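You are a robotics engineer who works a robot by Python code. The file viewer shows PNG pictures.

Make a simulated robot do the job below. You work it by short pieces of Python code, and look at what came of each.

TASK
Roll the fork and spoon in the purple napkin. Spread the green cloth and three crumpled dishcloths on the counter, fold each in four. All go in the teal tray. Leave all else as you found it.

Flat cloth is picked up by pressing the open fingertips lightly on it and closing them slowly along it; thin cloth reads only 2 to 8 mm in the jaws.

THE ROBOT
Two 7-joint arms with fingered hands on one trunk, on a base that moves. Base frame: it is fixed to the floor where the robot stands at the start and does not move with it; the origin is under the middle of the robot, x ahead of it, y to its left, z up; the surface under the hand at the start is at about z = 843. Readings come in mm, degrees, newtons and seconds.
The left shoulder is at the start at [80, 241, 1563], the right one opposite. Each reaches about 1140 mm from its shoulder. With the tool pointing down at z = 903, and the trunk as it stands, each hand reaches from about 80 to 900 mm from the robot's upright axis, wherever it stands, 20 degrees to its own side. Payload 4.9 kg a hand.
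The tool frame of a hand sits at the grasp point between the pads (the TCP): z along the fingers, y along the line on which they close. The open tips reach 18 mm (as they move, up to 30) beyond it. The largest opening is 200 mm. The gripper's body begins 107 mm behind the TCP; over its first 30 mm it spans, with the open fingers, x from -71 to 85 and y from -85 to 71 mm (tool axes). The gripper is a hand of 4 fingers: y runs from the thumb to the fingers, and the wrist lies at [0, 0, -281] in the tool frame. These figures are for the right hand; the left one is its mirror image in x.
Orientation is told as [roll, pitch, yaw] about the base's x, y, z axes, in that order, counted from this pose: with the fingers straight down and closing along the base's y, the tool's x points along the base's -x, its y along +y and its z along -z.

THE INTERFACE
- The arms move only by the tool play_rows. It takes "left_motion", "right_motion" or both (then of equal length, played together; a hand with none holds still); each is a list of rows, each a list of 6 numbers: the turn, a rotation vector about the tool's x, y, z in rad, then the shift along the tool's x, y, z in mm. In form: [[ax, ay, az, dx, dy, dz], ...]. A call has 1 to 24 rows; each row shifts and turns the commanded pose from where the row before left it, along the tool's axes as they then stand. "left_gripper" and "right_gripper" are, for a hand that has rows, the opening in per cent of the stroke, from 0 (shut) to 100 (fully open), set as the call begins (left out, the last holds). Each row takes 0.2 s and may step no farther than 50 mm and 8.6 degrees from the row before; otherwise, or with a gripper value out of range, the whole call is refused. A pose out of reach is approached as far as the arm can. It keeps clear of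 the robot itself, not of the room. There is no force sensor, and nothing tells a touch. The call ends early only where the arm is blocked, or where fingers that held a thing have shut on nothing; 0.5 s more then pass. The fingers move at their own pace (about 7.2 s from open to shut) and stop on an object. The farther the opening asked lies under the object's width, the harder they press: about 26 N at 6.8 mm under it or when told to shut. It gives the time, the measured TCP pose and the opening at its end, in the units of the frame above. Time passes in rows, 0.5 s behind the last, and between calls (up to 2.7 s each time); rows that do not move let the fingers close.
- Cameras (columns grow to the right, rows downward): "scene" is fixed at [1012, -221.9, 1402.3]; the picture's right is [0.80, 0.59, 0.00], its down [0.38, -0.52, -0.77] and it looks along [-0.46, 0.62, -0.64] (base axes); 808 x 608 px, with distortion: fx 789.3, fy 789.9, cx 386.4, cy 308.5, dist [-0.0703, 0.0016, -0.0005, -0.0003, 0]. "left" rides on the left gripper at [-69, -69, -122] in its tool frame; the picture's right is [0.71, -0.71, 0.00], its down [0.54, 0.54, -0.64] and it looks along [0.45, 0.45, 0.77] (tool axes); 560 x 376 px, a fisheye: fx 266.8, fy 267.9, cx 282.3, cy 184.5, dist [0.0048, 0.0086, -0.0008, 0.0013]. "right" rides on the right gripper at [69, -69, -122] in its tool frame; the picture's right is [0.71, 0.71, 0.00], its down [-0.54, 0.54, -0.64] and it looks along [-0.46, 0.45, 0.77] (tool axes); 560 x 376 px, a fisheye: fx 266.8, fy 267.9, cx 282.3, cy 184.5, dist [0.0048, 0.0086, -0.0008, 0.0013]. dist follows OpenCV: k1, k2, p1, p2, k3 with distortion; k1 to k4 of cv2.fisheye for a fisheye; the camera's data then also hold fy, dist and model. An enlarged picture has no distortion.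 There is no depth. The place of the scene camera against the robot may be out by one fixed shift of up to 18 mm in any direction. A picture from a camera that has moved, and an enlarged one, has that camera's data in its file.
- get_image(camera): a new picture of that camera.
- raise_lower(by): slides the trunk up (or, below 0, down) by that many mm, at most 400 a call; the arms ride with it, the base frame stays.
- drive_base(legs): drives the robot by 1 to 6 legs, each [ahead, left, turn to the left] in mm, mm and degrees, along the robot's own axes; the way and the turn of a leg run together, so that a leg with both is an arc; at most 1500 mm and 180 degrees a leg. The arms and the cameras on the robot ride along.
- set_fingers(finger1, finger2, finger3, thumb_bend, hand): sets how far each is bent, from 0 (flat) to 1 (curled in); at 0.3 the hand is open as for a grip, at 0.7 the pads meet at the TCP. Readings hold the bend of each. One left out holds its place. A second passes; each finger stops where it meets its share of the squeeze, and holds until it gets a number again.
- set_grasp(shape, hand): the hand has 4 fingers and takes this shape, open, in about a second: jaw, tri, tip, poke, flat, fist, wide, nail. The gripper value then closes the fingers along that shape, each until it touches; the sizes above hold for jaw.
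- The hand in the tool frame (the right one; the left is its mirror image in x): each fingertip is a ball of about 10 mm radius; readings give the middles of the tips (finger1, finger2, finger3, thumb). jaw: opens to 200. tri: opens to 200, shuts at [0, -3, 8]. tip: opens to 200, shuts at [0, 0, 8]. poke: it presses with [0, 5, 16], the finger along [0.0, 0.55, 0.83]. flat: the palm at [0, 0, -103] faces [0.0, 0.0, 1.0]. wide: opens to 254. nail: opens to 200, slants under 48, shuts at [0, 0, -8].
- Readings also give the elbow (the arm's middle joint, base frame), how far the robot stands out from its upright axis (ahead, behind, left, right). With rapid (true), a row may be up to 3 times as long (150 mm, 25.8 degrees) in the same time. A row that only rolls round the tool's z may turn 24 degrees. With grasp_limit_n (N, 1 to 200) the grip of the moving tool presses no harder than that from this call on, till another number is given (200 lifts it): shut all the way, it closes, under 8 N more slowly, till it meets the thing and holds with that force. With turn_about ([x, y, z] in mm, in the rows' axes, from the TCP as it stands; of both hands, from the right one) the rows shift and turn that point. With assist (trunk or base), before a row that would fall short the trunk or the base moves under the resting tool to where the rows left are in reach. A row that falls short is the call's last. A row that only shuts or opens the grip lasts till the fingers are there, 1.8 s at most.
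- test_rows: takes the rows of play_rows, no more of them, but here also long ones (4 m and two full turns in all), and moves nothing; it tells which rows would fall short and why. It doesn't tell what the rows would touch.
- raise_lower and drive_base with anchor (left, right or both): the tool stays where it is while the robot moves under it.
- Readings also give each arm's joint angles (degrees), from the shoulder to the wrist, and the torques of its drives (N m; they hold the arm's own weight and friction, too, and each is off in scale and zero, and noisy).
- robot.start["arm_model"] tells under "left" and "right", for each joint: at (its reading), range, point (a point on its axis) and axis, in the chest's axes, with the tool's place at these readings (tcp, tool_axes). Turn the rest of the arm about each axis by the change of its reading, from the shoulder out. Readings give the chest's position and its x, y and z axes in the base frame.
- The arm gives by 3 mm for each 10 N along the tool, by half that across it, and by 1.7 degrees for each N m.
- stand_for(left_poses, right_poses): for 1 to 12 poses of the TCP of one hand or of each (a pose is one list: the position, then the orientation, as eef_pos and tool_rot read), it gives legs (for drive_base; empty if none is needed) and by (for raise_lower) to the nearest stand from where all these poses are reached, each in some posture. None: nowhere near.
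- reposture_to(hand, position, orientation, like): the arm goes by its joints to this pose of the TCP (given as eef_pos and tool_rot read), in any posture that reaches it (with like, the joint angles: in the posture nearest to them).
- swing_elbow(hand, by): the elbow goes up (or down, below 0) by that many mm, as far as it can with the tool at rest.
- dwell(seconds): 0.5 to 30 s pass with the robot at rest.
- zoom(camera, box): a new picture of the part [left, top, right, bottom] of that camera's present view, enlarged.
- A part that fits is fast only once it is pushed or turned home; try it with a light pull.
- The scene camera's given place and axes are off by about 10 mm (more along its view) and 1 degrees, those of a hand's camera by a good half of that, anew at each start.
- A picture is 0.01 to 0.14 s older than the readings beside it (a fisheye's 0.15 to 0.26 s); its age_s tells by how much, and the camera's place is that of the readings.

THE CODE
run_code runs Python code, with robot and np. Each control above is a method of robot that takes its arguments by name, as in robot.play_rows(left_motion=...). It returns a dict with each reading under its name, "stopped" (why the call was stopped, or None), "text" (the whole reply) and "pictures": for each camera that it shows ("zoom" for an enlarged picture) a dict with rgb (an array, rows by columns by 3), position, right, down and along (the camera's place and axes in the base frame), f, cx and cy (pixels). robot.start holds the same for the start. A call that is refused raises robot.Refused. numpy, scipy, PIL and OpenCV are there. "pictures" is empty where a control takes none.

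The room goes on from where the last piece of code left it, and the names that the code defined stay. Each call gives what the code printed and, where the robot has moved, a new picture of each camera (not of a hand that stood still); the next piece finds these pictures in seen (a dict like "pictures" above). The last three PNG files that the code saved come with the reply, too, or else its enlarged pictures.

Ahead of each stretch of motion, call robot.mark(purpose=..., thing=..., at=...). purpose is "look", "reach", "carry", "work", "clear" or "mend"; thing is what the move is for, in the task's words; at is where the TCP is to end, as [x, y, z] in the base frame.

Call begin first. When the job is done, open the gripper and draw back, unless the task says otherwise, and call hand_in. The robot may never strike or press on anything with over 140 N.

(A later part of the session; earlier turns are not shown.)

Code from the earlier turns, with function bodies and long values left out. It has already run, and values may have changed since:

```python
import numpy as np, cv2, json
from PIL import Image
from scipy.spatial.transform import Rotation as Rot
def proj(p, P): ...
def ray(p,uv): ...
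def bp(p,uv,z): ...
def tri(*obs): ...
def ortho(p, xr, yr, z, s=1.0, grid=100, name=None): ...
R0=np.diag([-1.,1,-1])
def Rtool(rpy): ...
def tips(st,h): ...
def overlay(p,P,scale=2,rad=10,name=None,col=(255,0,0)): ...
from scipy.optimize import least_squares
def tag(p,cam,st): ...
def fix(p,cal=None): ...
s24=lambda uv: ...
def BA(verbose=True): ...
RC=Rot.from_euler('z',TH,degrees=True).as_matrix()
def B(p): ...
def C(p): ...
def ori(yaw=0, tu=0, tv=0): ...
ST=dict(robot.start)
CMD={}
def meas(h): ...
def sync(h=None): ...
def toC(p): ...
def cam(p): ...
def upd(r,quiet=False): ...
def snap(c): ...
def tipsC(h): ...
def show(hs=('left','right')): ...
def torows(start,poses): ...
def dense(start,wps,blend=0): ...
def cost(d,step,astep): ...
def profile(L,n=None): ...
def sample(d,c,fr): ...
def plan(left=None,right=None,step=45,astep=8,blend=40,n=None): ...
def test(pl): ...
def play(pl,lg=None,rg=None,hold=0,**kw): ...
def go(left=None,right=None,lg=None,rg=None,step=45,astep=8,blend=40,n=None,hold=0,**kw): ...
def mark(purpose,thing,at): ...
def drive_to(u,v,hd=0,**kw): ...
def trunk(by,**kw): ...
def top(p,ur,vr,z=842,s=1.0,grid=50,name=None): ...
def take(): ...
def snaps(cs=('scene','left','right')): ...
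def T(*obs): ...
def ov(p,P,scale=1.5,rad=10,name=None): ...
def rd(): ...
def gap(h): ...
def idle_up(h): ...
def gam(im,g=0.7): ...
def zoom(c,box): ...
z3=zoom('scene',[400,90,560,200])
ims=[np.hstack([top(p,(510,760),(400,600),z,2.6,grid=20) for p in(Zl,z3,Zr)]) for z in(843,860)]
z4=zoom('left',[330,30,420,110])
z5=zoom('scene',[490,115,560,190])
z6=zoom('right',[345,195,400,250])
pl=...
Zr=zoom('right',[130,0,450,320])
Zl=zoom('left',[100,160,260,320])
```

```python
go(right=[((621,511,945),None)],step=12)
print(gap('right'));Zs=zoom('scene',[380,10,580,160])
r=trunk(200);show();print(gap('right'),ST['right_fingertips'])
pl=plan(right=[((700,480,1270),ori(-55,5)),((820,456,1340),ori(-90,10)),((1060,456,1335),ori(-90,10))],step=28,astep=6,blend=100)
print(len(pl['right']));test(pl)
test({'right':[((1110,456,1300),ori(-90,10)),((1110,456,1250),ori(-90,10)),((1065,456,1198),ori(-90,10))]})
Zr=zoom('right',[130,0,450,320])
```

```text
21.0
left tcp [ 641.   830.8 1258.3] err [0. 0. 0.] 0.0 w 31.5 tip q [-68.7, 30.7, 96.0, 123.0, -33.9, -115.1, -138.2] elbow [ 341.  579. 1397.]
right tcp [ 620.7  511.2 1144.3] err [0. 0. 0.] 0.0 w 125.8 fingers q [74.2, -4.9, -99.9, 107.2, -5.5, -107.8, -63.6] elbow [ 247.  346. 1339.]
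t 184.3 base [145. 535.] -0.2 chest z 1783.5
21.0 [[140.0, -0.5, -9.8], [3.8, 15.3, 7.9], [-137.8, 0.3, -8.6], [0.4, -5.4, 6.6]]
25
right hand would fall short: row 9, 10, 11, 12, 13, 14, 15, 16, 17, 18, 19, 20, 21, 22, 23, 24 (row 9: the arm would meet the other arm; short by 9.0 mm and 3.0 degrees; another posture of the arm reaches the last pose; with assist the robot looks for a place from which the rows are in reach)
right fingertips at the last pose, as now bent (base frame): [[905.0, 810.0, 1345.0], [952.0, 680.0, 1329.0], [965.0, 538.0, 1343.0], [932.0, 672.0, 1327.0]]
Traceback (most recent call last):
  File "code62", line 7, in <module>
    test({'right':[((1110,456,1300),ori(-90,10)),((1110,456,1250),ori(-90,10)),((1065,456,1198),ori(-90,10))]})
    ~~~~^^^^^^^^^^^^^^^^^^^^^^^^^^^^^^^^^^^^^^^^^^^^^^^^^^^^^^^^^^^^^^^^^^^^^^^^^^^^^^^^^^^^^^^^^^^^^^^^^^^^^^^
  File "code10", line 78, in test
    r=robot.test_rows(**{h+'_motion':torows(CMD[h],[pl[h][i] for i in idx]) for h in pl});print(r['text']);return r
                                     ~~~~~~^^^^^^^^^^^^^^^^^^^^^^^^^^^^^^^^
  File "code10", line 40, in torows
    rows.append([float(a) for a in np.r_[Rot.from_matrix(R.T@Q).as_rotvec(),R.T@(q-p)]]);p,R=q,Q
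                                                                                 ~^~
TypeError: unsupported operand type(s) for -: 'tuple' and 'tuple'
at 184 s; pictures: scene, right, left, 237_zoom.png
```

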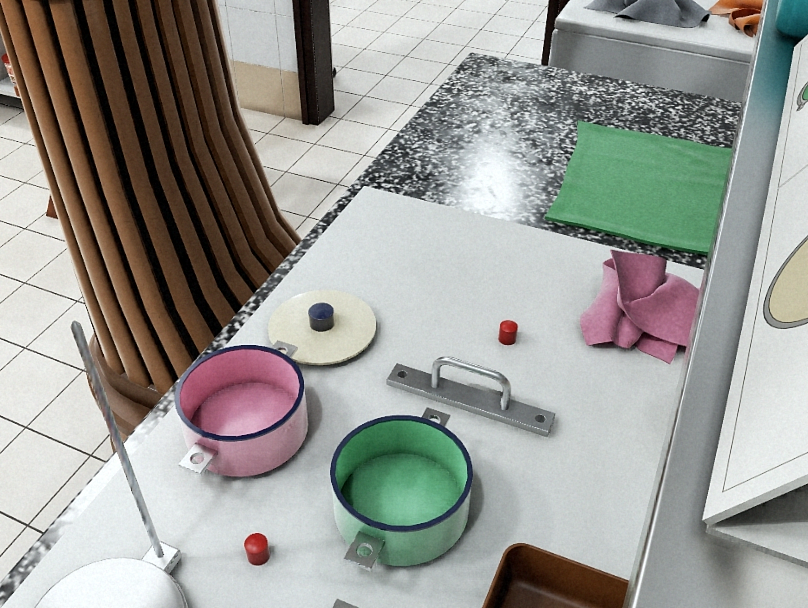

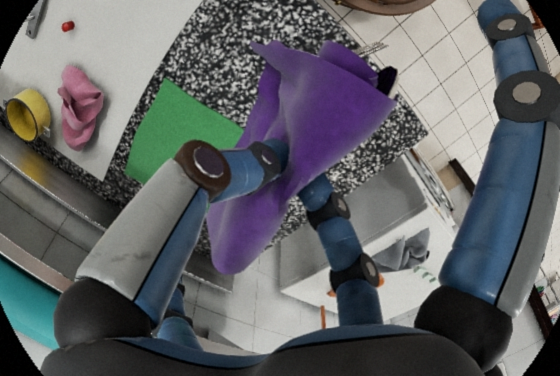

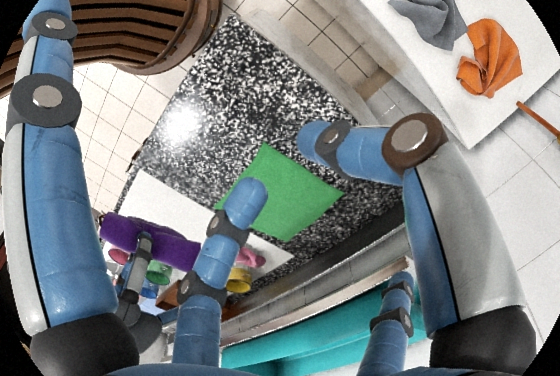

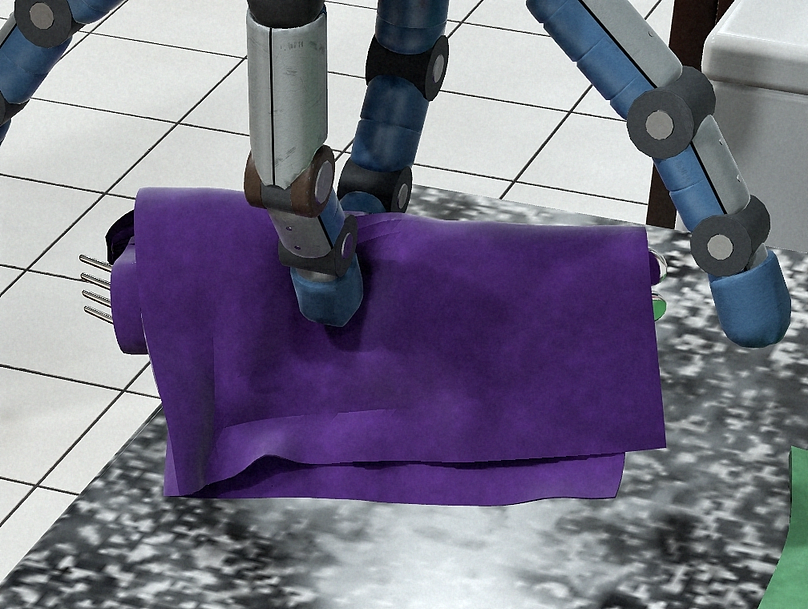

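```python
def torows(start,poses):
    p,R=start;rows=[];p=np.asarray(p,float)
    for q,Q in poses:
        q=np.asarray(q,float)
        rows.append([float(a) for a in np.r_[Rot.from_matrix(R.T@Q).as_rotvec(),R.T@(q-p)]]);p,R=q,Q
    return rows
def rpyB(R): return [float(a) for a in Rot.from_matrix(RC@R@R0.T).as_euler('xyz',degrees=True)]
def repost(h,p,R,like=None):
    kw=dict(like=[float(a) for a in like]) if like is not None else {}
    r=upd(robot.reposture_to(hand=h,position=[float(a) for a in B(p)],orientation=rpyB(R),**kw));sync(h);return r
mark('mend','left elbow out of the way',(720,870,1330))
repost('left',(720,870,1330),ori(-170,15),like=[55,35,-70,115,25,-100,-60]);show()
pl=plan(right=[((700,480,1270),ori(-55,5)),((820,456,1340),ori(-90,10)),((1060,456,1335),ori(-90,10))],step=28,astep=6,blend=100)
test(pl)
test({'right':pl['right'][::2]+[((1110,456,1300),ori(-90,10)),((1110,456,1250),ori(-90,10)),((1065,456,1198),ori(-90,10))]});
```

```text
left tcp [ 720.4  870.3 1329.9] err [0. 0. 0.] 0.0 w 31.5 tip q [80.9, 50.3, -95.1, 125.8, 43.8, -96.8, -41.3] elbow [ 319. 1104. 1494.]
right tcp [ 620.9  512.5 1145.1] err [0.2 1.3 0.8] 0.0 w 125.8 fingers q [74.1, -4.7, -99.8, 107.4, -5.3, -108.0, -63.5] elbow [ 247.  345. 1338.]
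t 195.0 base [145. 535.] -0.2 chest z 1782.9
right hand would fall short: row 13, 14, 15, 16, 17, 18, 19, 20, 21, 22, 23, 24 (row 13: joint 1 at its end (1 is at the shoulder); short by 7.0 mm and 2.0 degrees; another posture of the arm reaches the last pose; with assist the robot looks for a place from which the rows are in reach)
right fingertips at the last pose, as now bent (base frame): [[905.0, 810.0, 1345.0], [952.0, 680.0, 1329.0], [965.0, 538.0, 1343.0], [932.0, 672.0, 1327.0]]
right hand would fall short: row 8, 9, 10, 11, 12, 13, 14, 15, 16 (row 8: joint 1 at its end (1 is at the shoulder); short by 30.0 mm and 8.0 degrees; the last pose is in reach with the trunk moved by -50.0 mm; with assist the robot looks for a place from which the rows are in reach)
right fingertips at the last pose, as now bent (base frame): [[910.0, 811.0, 1207.0], [956.0, 682.0, 1192.0], [969.0, 539.0, 1206.0], [937.0, 673.0, 1189.0]]
at 195 s; pictures: scene, left
```

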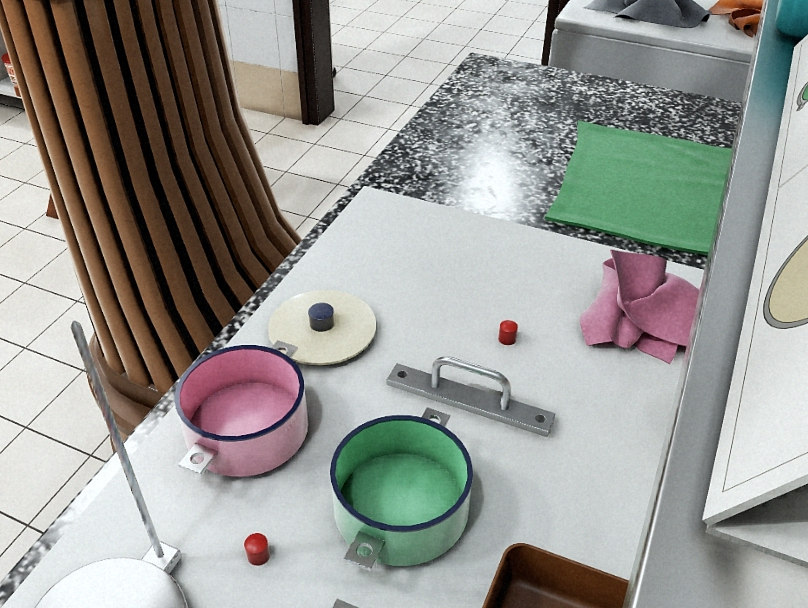

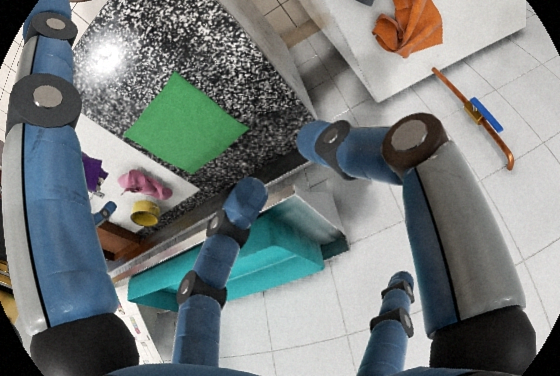

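```python
Pt=take();sync('right')
Zt=zoom('left',[110,150,370,330])
for wps in ([((780,456,1180),ori(-60,8)),((840,456,1335),ori(-90,10)),((1060,456,1335),ori(-90,10))],
            [((760,400,1200),ori(-60,5)),((840,400,1335),ori(-90,10)),((1060,456,1335),ori(-90,10))],
            [((800,470,1200),ori(-30,0)),((840,456,1335),ori(-70,5)),((1060,456,1335),ori(-90,10))]):
    pl=plan(right=wps,step=28,astep=6,blend=100);test(pl)
print(robot.stand_for(right_poses=[list(map(float,B((1110,456,1250))))+rpyB(ori(-90,10)),list(map(float,B((1065,456,1198))))+rpyB(ori(-90,10))])['text'])
Image.fromarray(np.vstack([top(Zt,(900,1220),(150,780),z,1.6) for z in(1241,1176)])).save('a.png')
```

```text
right hand would fall short: row 12, 13, 14, 15, 16, 17, 18, 19, 20, 21, 22, 23, 24 (row 12: joint 1 at its end (1 is at the shoulder); short by 26.0 mm and 5.0 degrees; another posture of the arm reaches the last pose; with assist the robot looks for a place from which the rows are in reach)
right fingertips at the last pose, as now bent (base frame): [[905.0, 808.0, 1344.0], [952.0, 679.0, 1328.0], [965.0, 537.0, 1342.0], [932.0, 671.0, 1326.0]]
right hand would fall short: row 10, 11, 12, 13, 14, 15, 16, 17, 18, 19, 20, 21, 22, 23, 24 (row 10: joint 1 at its end (1 is at the shoulder); short by 5.0 mm and 1.0 degrees; another posture of the arm reaches the last pose; with assist the robot looks for a place from which the rows are in reach)
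right fingertips at the last pose, as now bent (base frame): [[906.0, 808.0, 1344.0], [952.0, 679.0, 1328.0], [965.0, 536.0, 1342.0], [933.0, 670.0, 1325.0]]
right hand would fall short: row 6, 7, 8, 9, 10, 11, 12, 13, 14, 15, 16, 17, 18, 19, 20, 21, 22 (row 6: joint 1 at its end (1 is at the shoulder); short by 9.0 mm and 1.0 degrees; another posture of the arm reaches the last pose; with assist the robot looks for a place from which the rows are in reach)
right fingertips at the last pose, as now bent (base frame): [[905.0, 808.0, 1344.0], [952.0, 679.0, 1328.0], [965.0, 537.0, 1342.0], [932.0, 671.0, 1325.0]]
legs: [[75.0, 0.0, 0.0], [0.0, 0.0, 30.0]]
by: -100.0
at 195 s; pictures: scene, a.png
```

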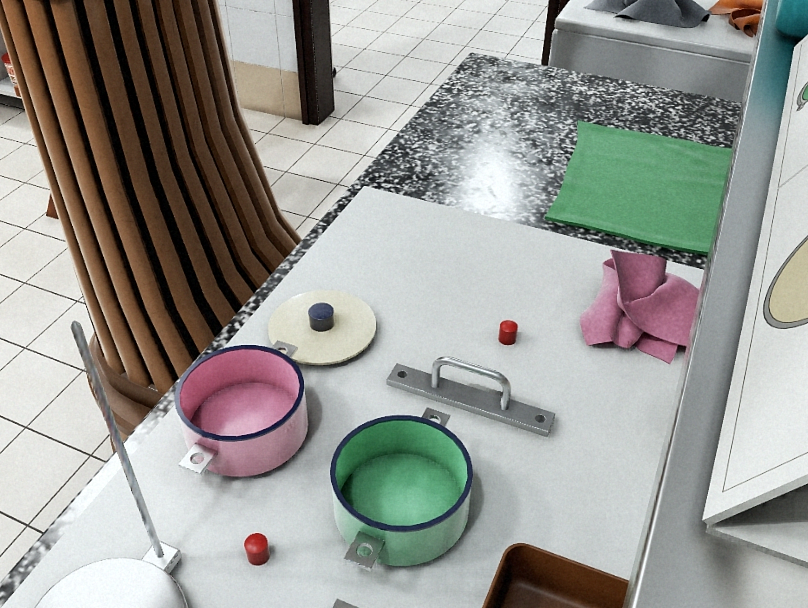

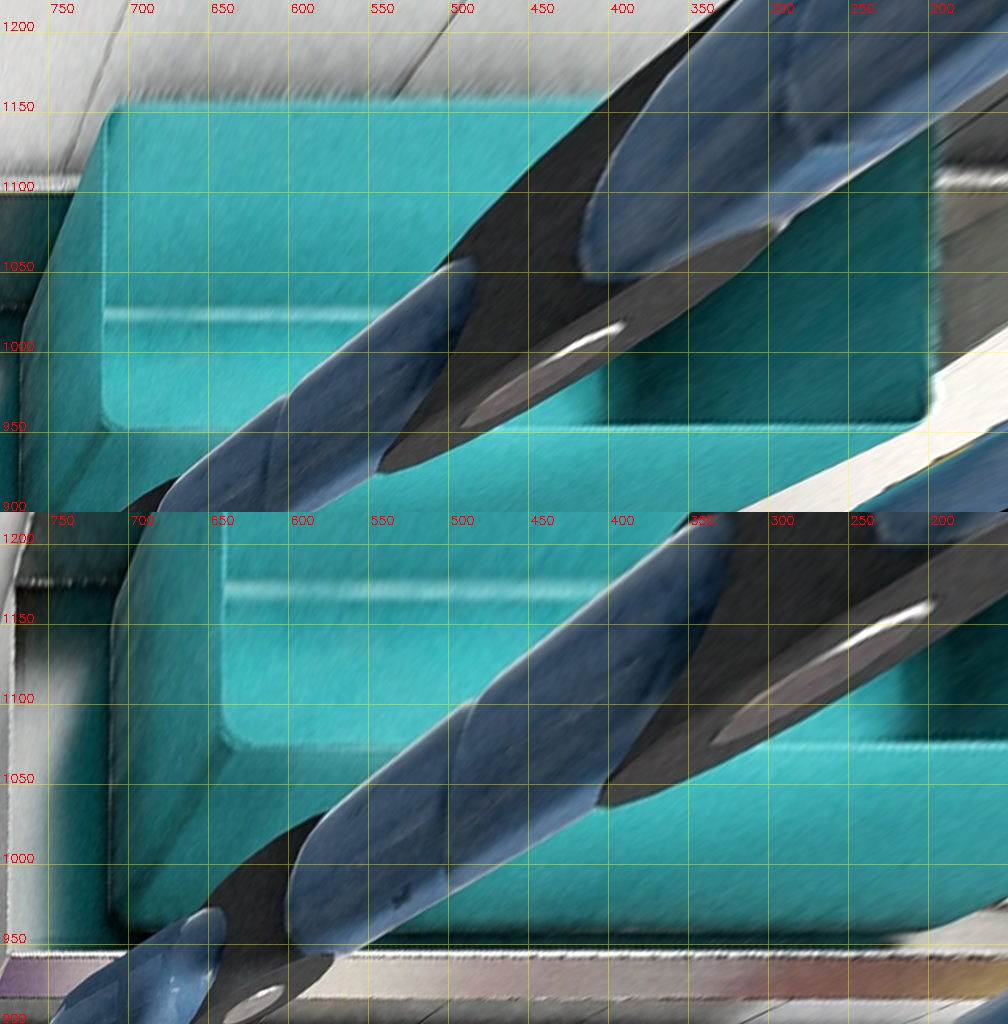

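```python
AM=robot.start['arm_model']
def fk(h,q,chest=None):
    m=AM[h];R=np.eye(3);t=np.zeros(3);pts=[]
    for i in range(7):
        a=np.array(m['axis'][i]);a/=np.linalg.norm(a);p=np.array(m['point'][i]);pts.append(R@p+t)
        Ri=Rot.from_rotvec(a*np.radians(q[i]-m['at'][i])).as_matrix()
        t=R@(p-Ri@p)+t;R=R@Ri
    P=R@np.array(m['tcp'])+t;Rt=R@np.array(m['tool_axes']).T
    A=np.array(ST['chest axes']).T;c=np.array(ST['chest position'])+(0 if chest is None else B(chest))
    return C(A@P+c),RC.T@A@Rt,C(np.array(pts)@A.T+c)
def ik(h,p,R,like,chest=None,w=0.05):
    lo,hi=np.array(AM[h]['range']).T;like=np.clip(np.array(like,float),lo+1,hi-1)
    def f(q):
        P,Rt,_=fk(h,q,chest);return np.r_[P-p,300*Rot.from_matrix(R.T@Rt).as_rotvec(),w*(q-like)]
    o=least_squares(f,like,bounds=(lo+1,hi-1));return o.x.round(1),round(float(np.linalg.norm(o.fun[:6])),1),fk(h,o.x,chest)[2][3].round()
print(fk('right',ST['right_joint angles'])[0],meas('right')[0])
p,R=CMD['right']
for q2 in(-5,0,5,15,30,45):
    print(ik('right',p,R,[60,q2,-95,107,q2,-105,-63]))
for ch in(0,-60,-100):
    print(ch,ik('right',np.array([1110,456,1250]),ori(-90,10),[20,50,-40,40,20,-80,0],chest=(0,0,ch)),ik('right',np.array([1065,456,1198]),ori(-90,10),[20,50,-40,40,20,-80,0],chest=(0,0,ch)))
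for wps in ([((660,380,1170),ori(-30,0)),((700,330,1250),ori(-70,5)),((840,400,1335),ori(-90,10)),((1060,456,1335),ori(-90,10))],):
    pl=plan(right=wps,step=28,astep=6,blend=100);test(pl)
```

```text
[ 617.51377256  512.02390887 1146.95805066] [ 620.93363529  512.45253494 1145.1       ]
(array([  73.9,   -8.5,  -96.4,  106.6,   -9.2, -107.4,  -67.8]), 0.0, array([ 240.,  372., 1342.]))
(array([  74.7,   -7.6,  -97.8,  106.6,   -8.3, -107.6,  -66.8]), 0.1, array([ 242.,  367., 1341.]))
(array([  48.1,    8.9,  -84.3,  106.6,    9. , -107.4,  -48.7]), 0.1, array([ 299.,  266., 1342.]))
(array([  49.1,   11.3,  -87.3,  106.6,   11.5, -107. ,  -46. ]), 0.0, array([ 309.,  252., 1345.]))
(array([  49.1,   17.5,  -92.4,  106.6,   17.9, -105.3,  -39.4]), 0.0, array([ 337.,  220., 1357.]))
(array([  47.3,   25.3,  -97.2,  106.6,   25.5, -102.2,  -31.3]), 0.0, array([ 375.,  183., 1377.]))
0 (array([ -8.3,  68.3, -32.1,  11.1,  27.6, -65.2,  14.7]), 24.3, array([ 640.,  375., 1651.])) (array([ -8.7,  64.4, -32.6,  11.5,  27.5, -64. ,  15.7]), 5.0, array([ 630.,  377., 1622.]))
-60 (array([ -8.3,  72.3, -31.9,  11.2,  28. , -70.7,  14.5]), 12.3, array([ 648.,  376., 1621.])) (array([ -3.2,  60.3, -34. ,  31. ,  25.8, -77.6,  20.1]), 0.0, array([ 623.,  337., 1532.]))
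-100 (array([ -8.3,  74.8, -31.7,  11.4,  28.2, -74.2,  14.4]), 6.1, array([ 653.,  377., 1601.])) (array([ -1.4,  60. , -34.1,  38.1,  25.5, -83.5,  21.4]), 0.0, array([ 623.,  324., 1490.]))
right hand would fall short: row 12, 13, 14, 15, 16, 17, 18, 19, 20, 21, 22, 23, 24 (row 12: joint 1 at its end (1 is at the shoulder); short by 14.0 mm and 3.0 degrees; another posture of the arm reaches the last pose; with assist the robot looks for a place from which the rows are in reach)
right fingertips at the last pose, as now bent (base frame): [[905.0, 808.0, 1344.0], [952.0, 679.0, 1328.0], [965.0, 537.0, 1342.0], [932.0, 671.0, 1325.0]]
at 195 s; pictures: scene
```

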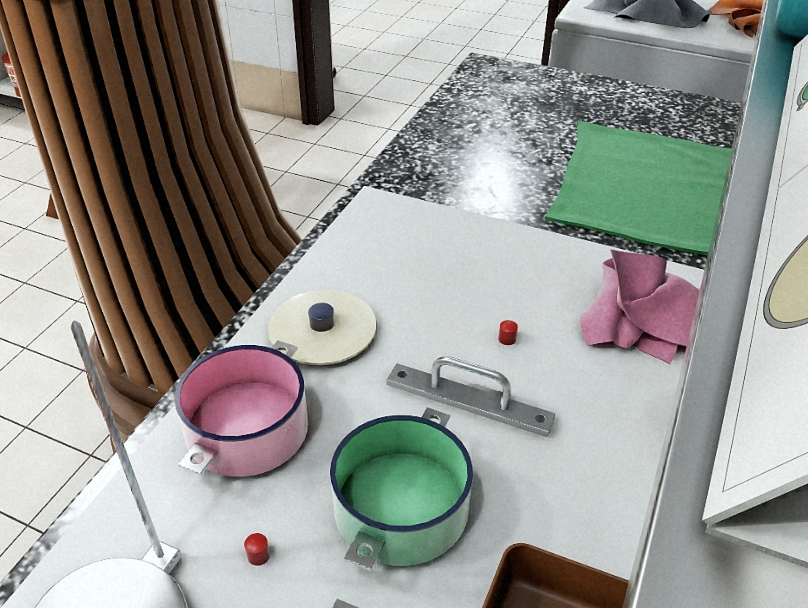

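```python
def simrep(h,q1,chest=None):
    q0=np.array(ST[h+'_joint angles'])
    for t in np.linspace(0,1,7):
        P,R,pts=fk(h,q0+t*(q1-q0),chest);print(P.round(),'x-axis slope',round(np.degrees(np.arcsin(R[2,0])),1),'y',round(np.degrees(np.arcsin(R[2,1])),1),'elbow',pts[3].round())
q,e,el=ik('right',np.array([810,456,1335]),ori(-90,10),[40,35,-70,100,25,-100,10],chest=(45,0,0));print(q,e,el)
simrep('right',q,(45,0,0))
for P in([1100,456,1335],[1100,456,1250],[1060,456,1198]): print(ik('right',np.array(P),ori(-90,10),[20,50,-40,40,20,-80,0],chest=(45,0,0)))
```

```text
[  32.9   35.9  -68.1  111.9   30.5 -114.    48.8] 0.1 [ 515.  175. 1431.]
[ 663.  512. 1147.] x-axis slope -0.4 y -0.4 elbow [ 292.  347. 1338.]
[ 666.  475. 1144.] x-axis slope -0.4 y -1.8 elbow [ 307.  297. 1336.]
[ 684.  445. 1156.] x-axis slope -1.8 y -2.2 elbow [ 334.  253. 1342.]
[ 711.  426. 1182.] x-axis slope -3.7 y -0.9 elbow [ 371.  217. 1354.]
[ 745.  420. 1221.] x-axis slope -4.7 y 2.2 elbow [ 415.  191. 1373.]
[ 780.  430. 1272.] x-axis slope -3.6 y 6.2 elbow [ 464.  177. 1399.]
[ 810.  456. 1335.] x-axis slope 0.0 y 10.0 elbow [ 515.  175. 1431.]
(array([  0.7,  58.7, -34.2,  46.9,  25.3, -90.1,  23.2]), 0.0, array([ 664.,  310., 1581.]))
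(array([ -1.8,  57.7, -34.6,  35.8,  25.2, -79.2,  21.3]), 0.0, array([ 660.,  328., 1574.]))
(array([  1.3,  49.5, -36.6,  45.7,  22.9, -79.9,  24. ]), 0.0, array([ 626.,  308., 1518.]))
at 195 s; pictures: none, as the robot has not moved
```

```python
mark('carry','napkin roll',(1060,456,1198))
drive_to(190,535)
repost('right',(810,456,1335),ori(-90,10),like=q);show();print(gap('right'))
pl=plan(right=[((1060,456,1335),None),((1092,456,1300),None)],step=30,blend=50);r=test(pl)
if 'short' not in r['text']:
    play(pl);show();print(gap('right'))
Zr=zoom('right',[100,0,480,376]);Zl=zoom('left',[90,160,330,376])
```

```text
left tcp [ 764.2  871.3 1329.9] err [-0.4 -0.   0.2] 0.0 w 31.5 tip q [81.1, 50.3, -95.1, 126.0, 43.8, -96.8, -41.4] elbow [ 361. 1104. 1494.]
right tcp [ 809.3  455.7 1334.6] err [0. 0. 0.] 0.0 w 125.8 fingers q [33.5, 35.6, -68.5, 113.1, 30.6, -114.7, 49.3] elbow [ 514.  173. 1428.]
t 203.4 base [186. 534.] -0.5 chest z 1782.8
20.5
every row is in reach
right fingertips at the last pose, as now bent (base frame): [[936.0, 819.0, 1312.0], [982.0, 692.0, 1298.0], [996.0, 547.0, 1311.0], [963.0, 681.0, 1294.0]]
left tcp [ 764.1  871.3 1329.9] err [-0.5 -0.1  0.2] 0.1 w 31.5 tip q [81.3, 50.3, -95.3, 126.4, 43.7, -96.9, -41.2] elbow [ 360. 1104. 1494.]
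right tcp [1093.3  457.3 1301.5] err [1.3 1.3 1.5] 0.1 w 125.8 fingers q [8.7, 61.7, -58.3, 49.7, 43.5, -84.1, 31.9] elbow [ 670.  264. 1591.]
t 206.3 base [186. 534.] -0.5 chest z 1782.9
21.2
at 207 s; pictures: scene, right, left, 257_zoom.png, 258_zoom.png
```

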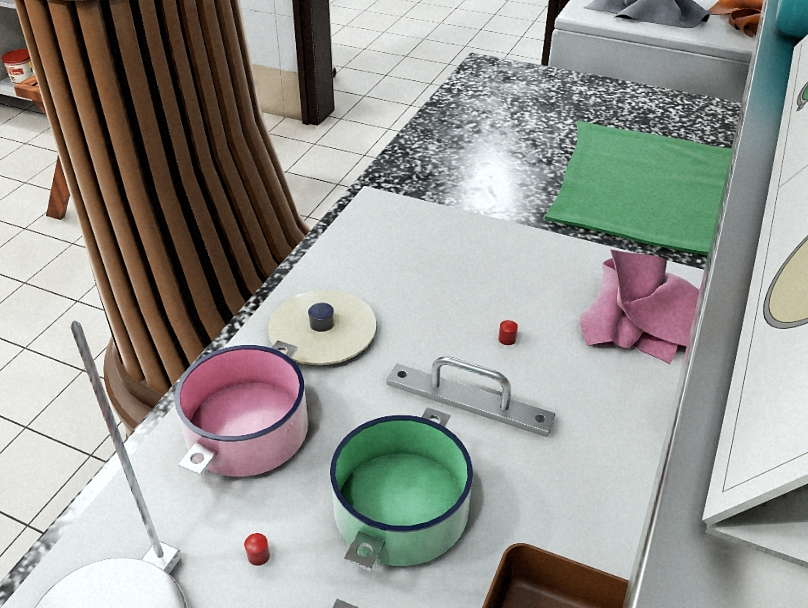

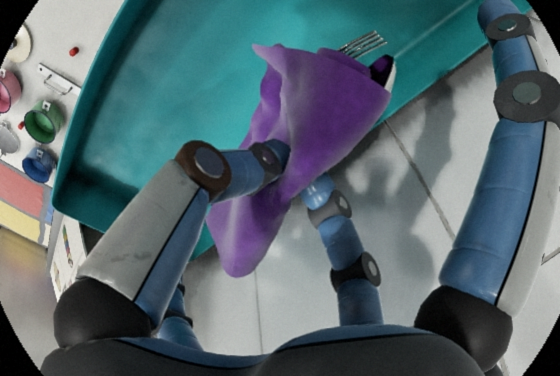

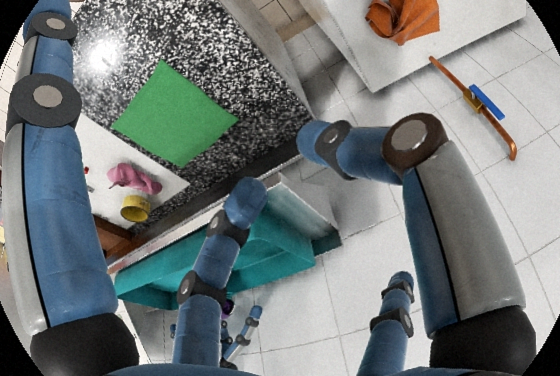

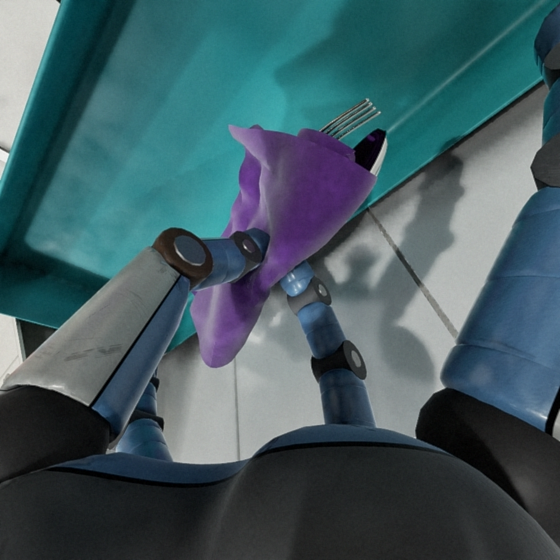

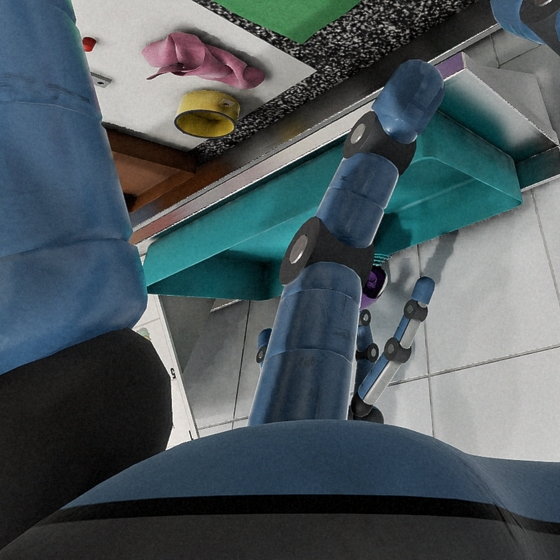

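```python
sync('right')
pl=plan(right=[((1113,458,1272),ori(-90,18)),((1102,458,1250),ori(-90,16)),((1072,458,1218),ori(-90,9)),((1058,458,1204),ori(-90,5))],step=8,blend=12);r=test(pl)
if 'short' not in r['text']:
    play(pl);show(['right']);print(gap('right'))
Zr=zoom('right',[130,0,450,320]);Zl=zoom('left',[170,210,310,350])
```

```text
every row is in reach
right fingertips at the last pose, as now bent (base frame): [[903.0, 812.0, 1214.0], [947.0, 684.0, 1199.0], [964.0, 540.0, 1214.0], [929.0, 674.0, 1197.0]]
right tcp [1058.6  456.9 1204.6] err [ 0.6 -1.1  0.6] 0.5 w 125.8 fingers q [5.8, 57.1, -57.6, 42.1, 42.5, -79.3, 29.2] elbow [ 654.  286. 1559.]
t 211.8 base [186. 534.] -0.5 chest z 1783.0
21.2
at 212 s; pictures: scene, right, 262_zoom.png, 263_zoom.png
```

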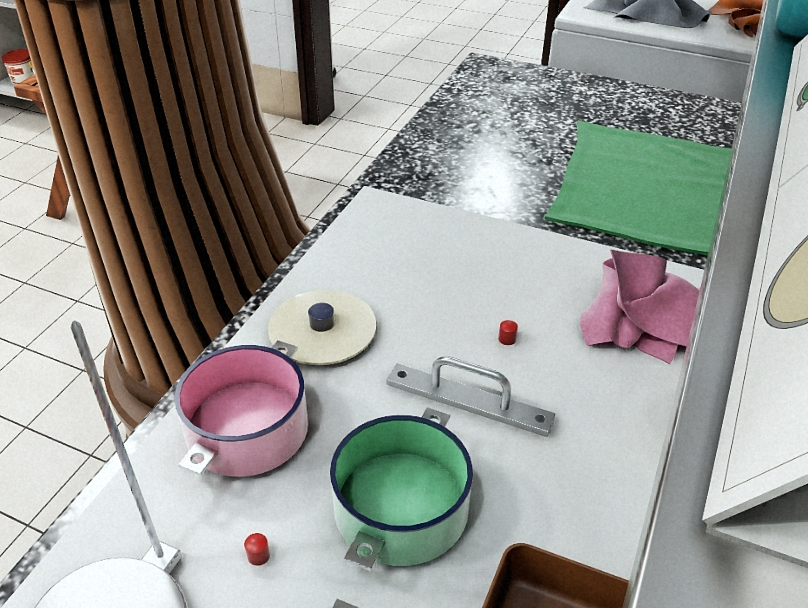

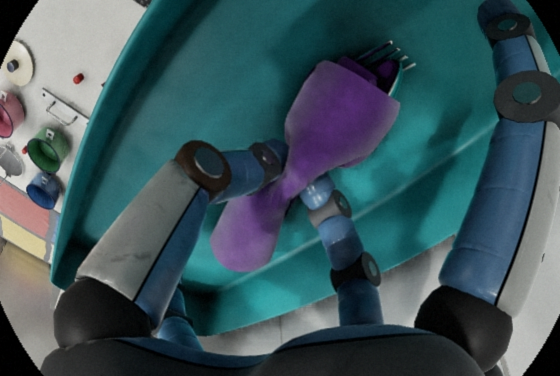

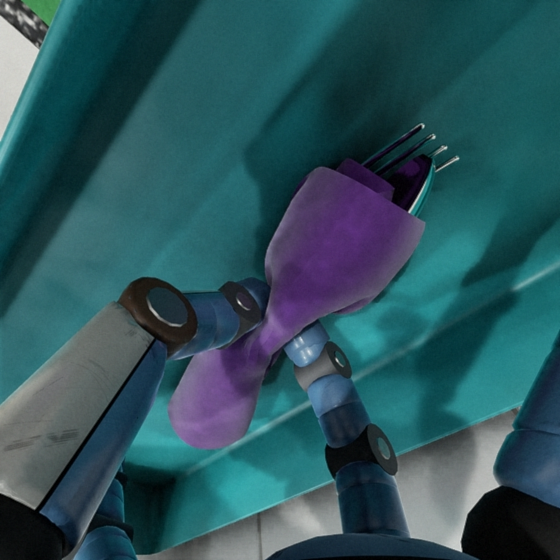

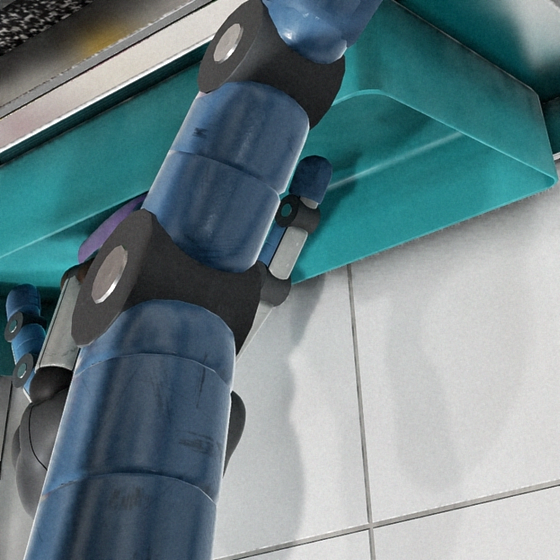

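```python
go(right=[((1058,458,1202),None)]);show(['right'])
mark('clear','napkin roll',(1050,458,1290))
go(right=[((1058,458,1202),None)],rg=26)
if ST['right_width']<48: go(right=[((1058,458,1202),None)],rg=26)
go(right=[((1056,458,1230),None),((1050,458,1290),ori(-90,8))],step=16);show(['right'])
Zr=zoom('right',[170,0,420,250]);Zl=zoom('left',[150,220,290,360])
top(Zr,(940,1180),(300,620),1195,3,grid=20,name='a.png');Image.fromarray(gam(Zr['rgb'],0.7)).save('b.png');Image.fromarray(gam(Zl['rgb'],0.7)).save('c.png')
```

```text
right tcp [1059.3  457.2 1204.2] err [ 1.3 -0.8  2.2] 0.5 w 125.8 fingers q [5.6, 57.2, -57.6, 41.6, 42.6, -79.1, 29.0] elbow [ 655.  287. 1560.]
t 212.2 base [186. 534.] -0.5 chest z 1783.0
right tcp [1049.1  457.2 1290.4] err [-0.9 -0.8  0.4] 0.5 w 53.5 tip q [13.4, 56.9, -59.8, 61.3, 41.7, -89.1, 35.9] elbow [ 649.  236. 1556.]
t 216.1 base [186. 534.] -0.5 chest z 1782.1
at 216 s; pictures: scene, right, a.png, b.png, c.png
```

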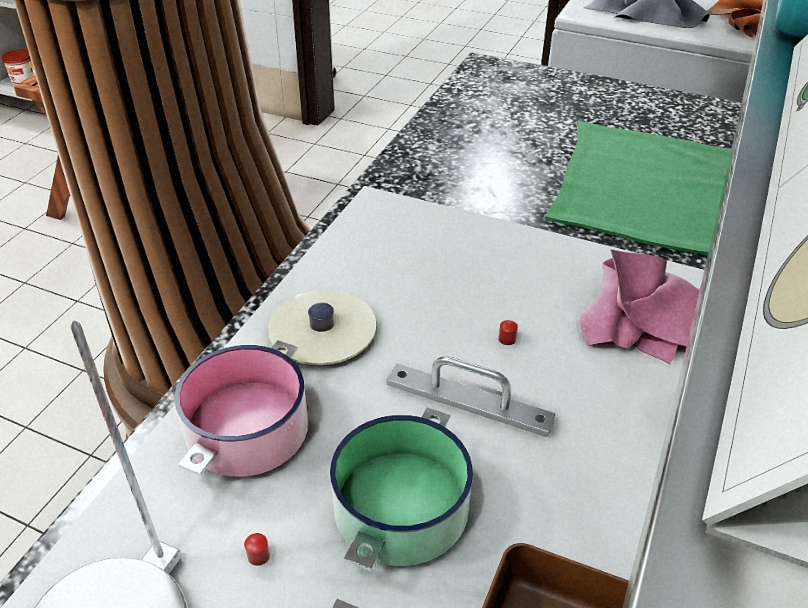

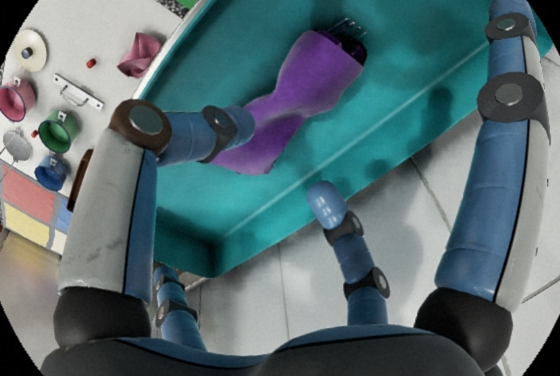

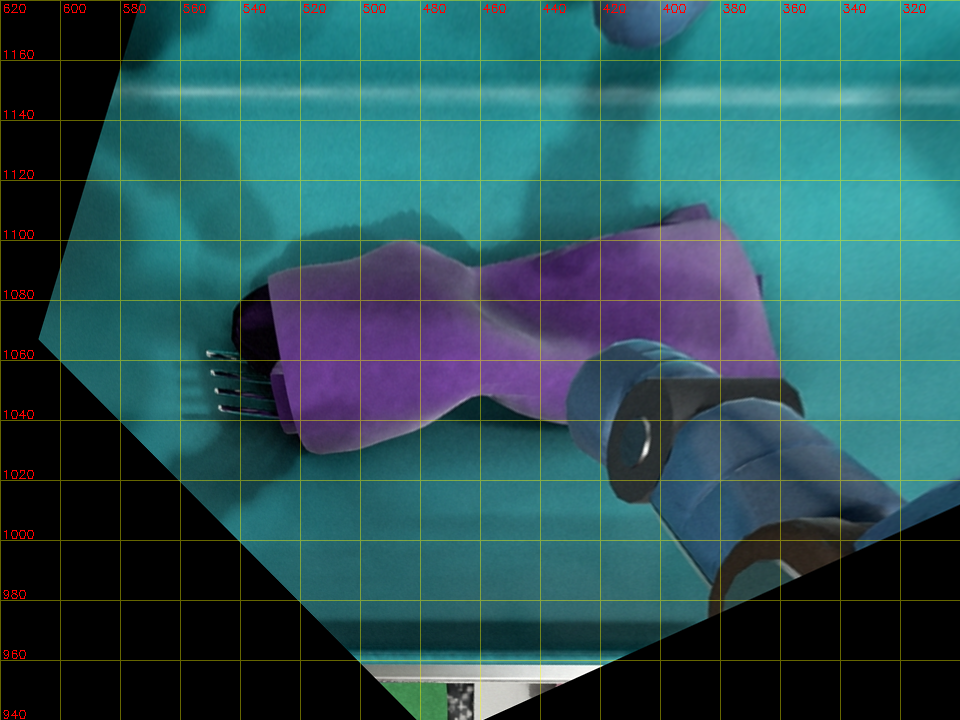

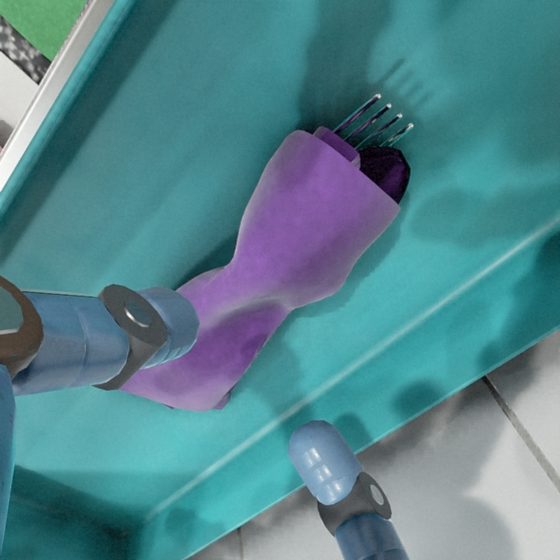

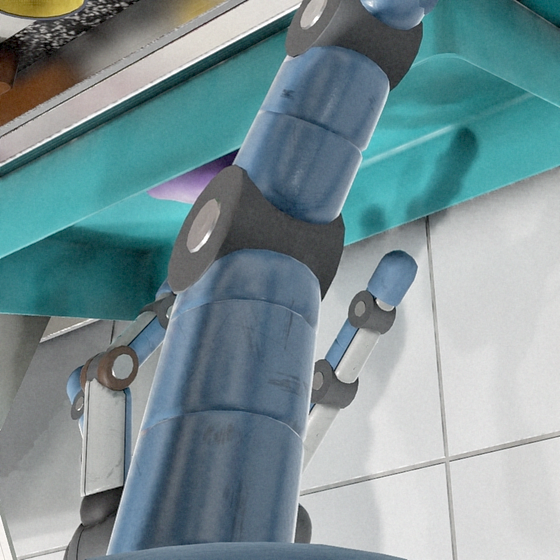

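```python
Proll=Zr
sync()
mark('reach','green cloth',(811,410,864))
pl=plan(right=[((1030,455,1310),ori(-90,10)),((820,430,1305),ori(-95,15)),((790,410,1150),ori(-100,5)),((805,408,1010),ori(-103))],
        left=[((760,800,1230),ori(-140,8)),((780,660,1090),ori(-108,2)),((792,626,1010),ori(-103))],step=45,blend=100)
print(len(pl['left']));r=test(pl)
if 'short' not in r['text']:
    play(pl,lg=20,rg=20);trunk(-95);show()
    Pg=snaps()
    Image.fromarray(np.hstack([top(Pg[c],(720,1100),(340,700),845,1.7,grid=20) for c in('left','right','scene')])).save('a.png')
```

```text
13
every row is in reach
left fingertips at the last pose, as now bent (base frame): [[637.0, 640.0, 1020.0], [664.0, 784.0, 1002.0], [639.0, 929.0, 1022.0], [613.0, 784.0, 1002.0]]
right fingertips at the last pose, as now bent (base frame): [[699.0, 717.0, 1023.0], [734.0, 571.0, 1002.0], [697.0, 425.0, 1024.0], [662.0, 571.0, 1002.0]]
left tcp [792.8 626.6 914.6] err [0. 0. 0.] 0.0 w 39.2 tip q [35.1, 25.3, -76.5, 75.6, 24.7, -82.4, 23.9] elbow [ 454.  855. 1288.]
right tcp [805.2 405.8 915. ] err [0. 0. 0.] 0.0 w 38.8 tip q [37.4, 27.6, -78.1, 74.4, 27.0, -81.8, 47.5] elbow [ 460.  193. 1295.]
t 221.5 base [186. 534.] -0.5 chest z 1687.6
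at 222 s; pictures: scene, right, left, a.png
```

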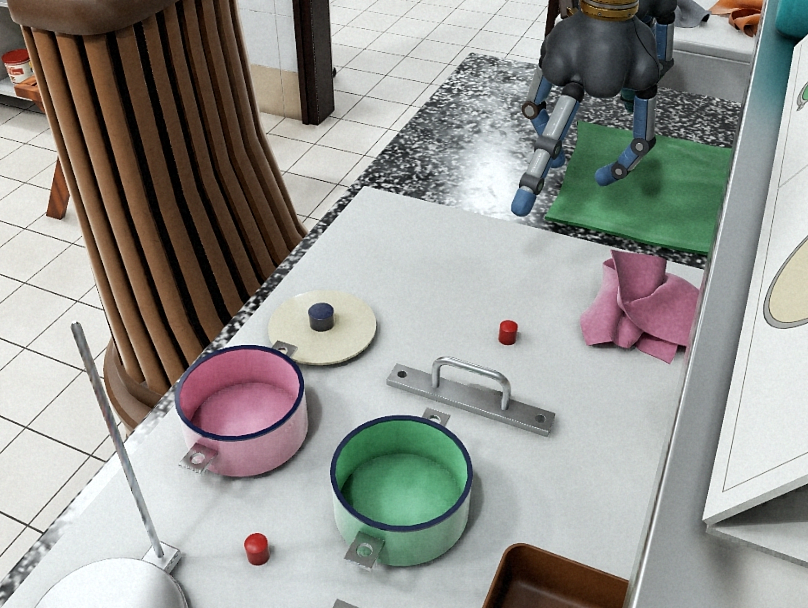

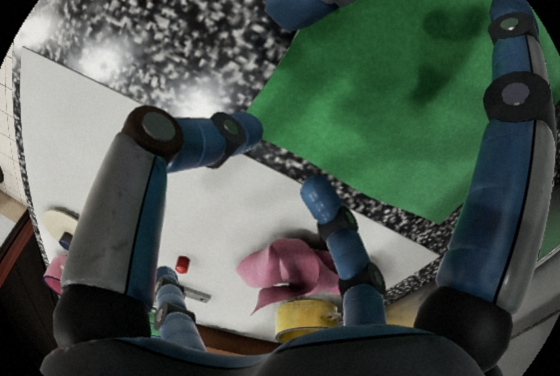

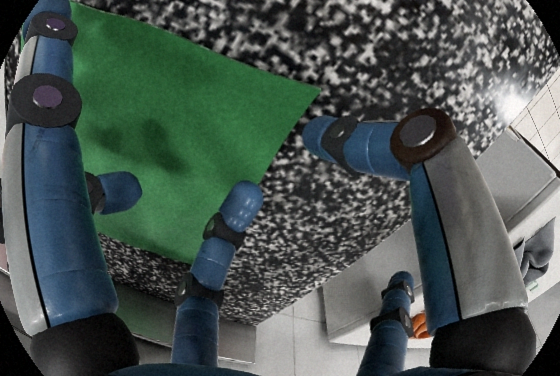

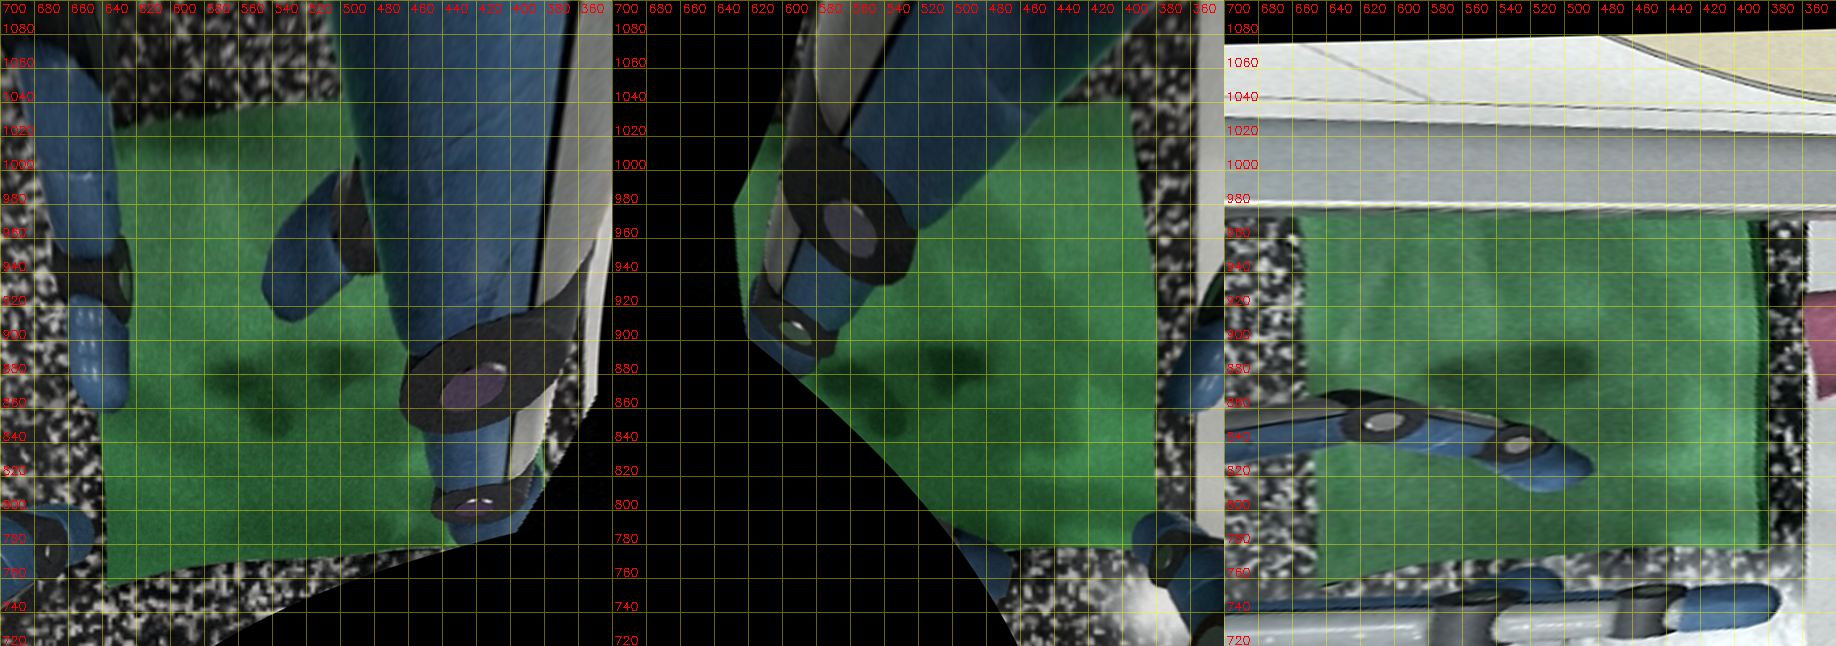

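```python
def both(pl_,pr_,**kw): return go(left=[(p,None) for p in pl_],right=[(p,None) for p in pr_],**kw)
def stay(hs=('left','right'),**kw): return go(**{h:[(CMD[h][0],None)] for h in hs},**kw)
def rq():
    for h in('left','right'):
        p,R=meas(h);print(h,p.round(1),'err',(p-CMD[h][0]).round(1),'gap',gap(h),'idle',ST[h+'_bend'][0],ST[h+'_bend'][2],end=' | ')
    print()
both([(791,619,872),(791,619,861)],[(809,404,872),(809,404,861)],step=12,blend=0);rq()
mark('work','green cloth',(640,404,880))
stay(lg=0,rg=0);rq()
both([(785,620,890)],[(803,403,890)],step=10);rq()
Zs=zoom('scene',[460,60,760,285]);Zl=zoom('left',[170,60,390,280]);Zr=zoom('right',[170,60,390,280])
```

```text
left [791.1 618.8 861.5] err [ 0.1 -0.2  0.5] gap 58.1 idle 0.0 0.0 | right [809.7 404.4 861.9] err [0.7 0.4 0.9] gap 58.4 idle 0.0 0.0 | 
left [791.9 618.7 863.1] err [ 0.9 -0.3  2.1] gap 20.0 idle 0.15 0.15 | right [809.7 404.5 862.3] err [0.7 0.5 1.3] gap 20.9 idle 0.19 0.19 | 
left [785.  620.2 890.2] err [0.  0.2 0.2] gap 20.0 idle 0.19 0.26 | right [802.7 403.8 891. ] err [-0.3  0.8  1. ] gap 20.9 idle 0.26 0.26 |
at 228 s; pictures: scene, right, left, 281_zoom.png, 282_zoom.png, 283_zoom.png
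```

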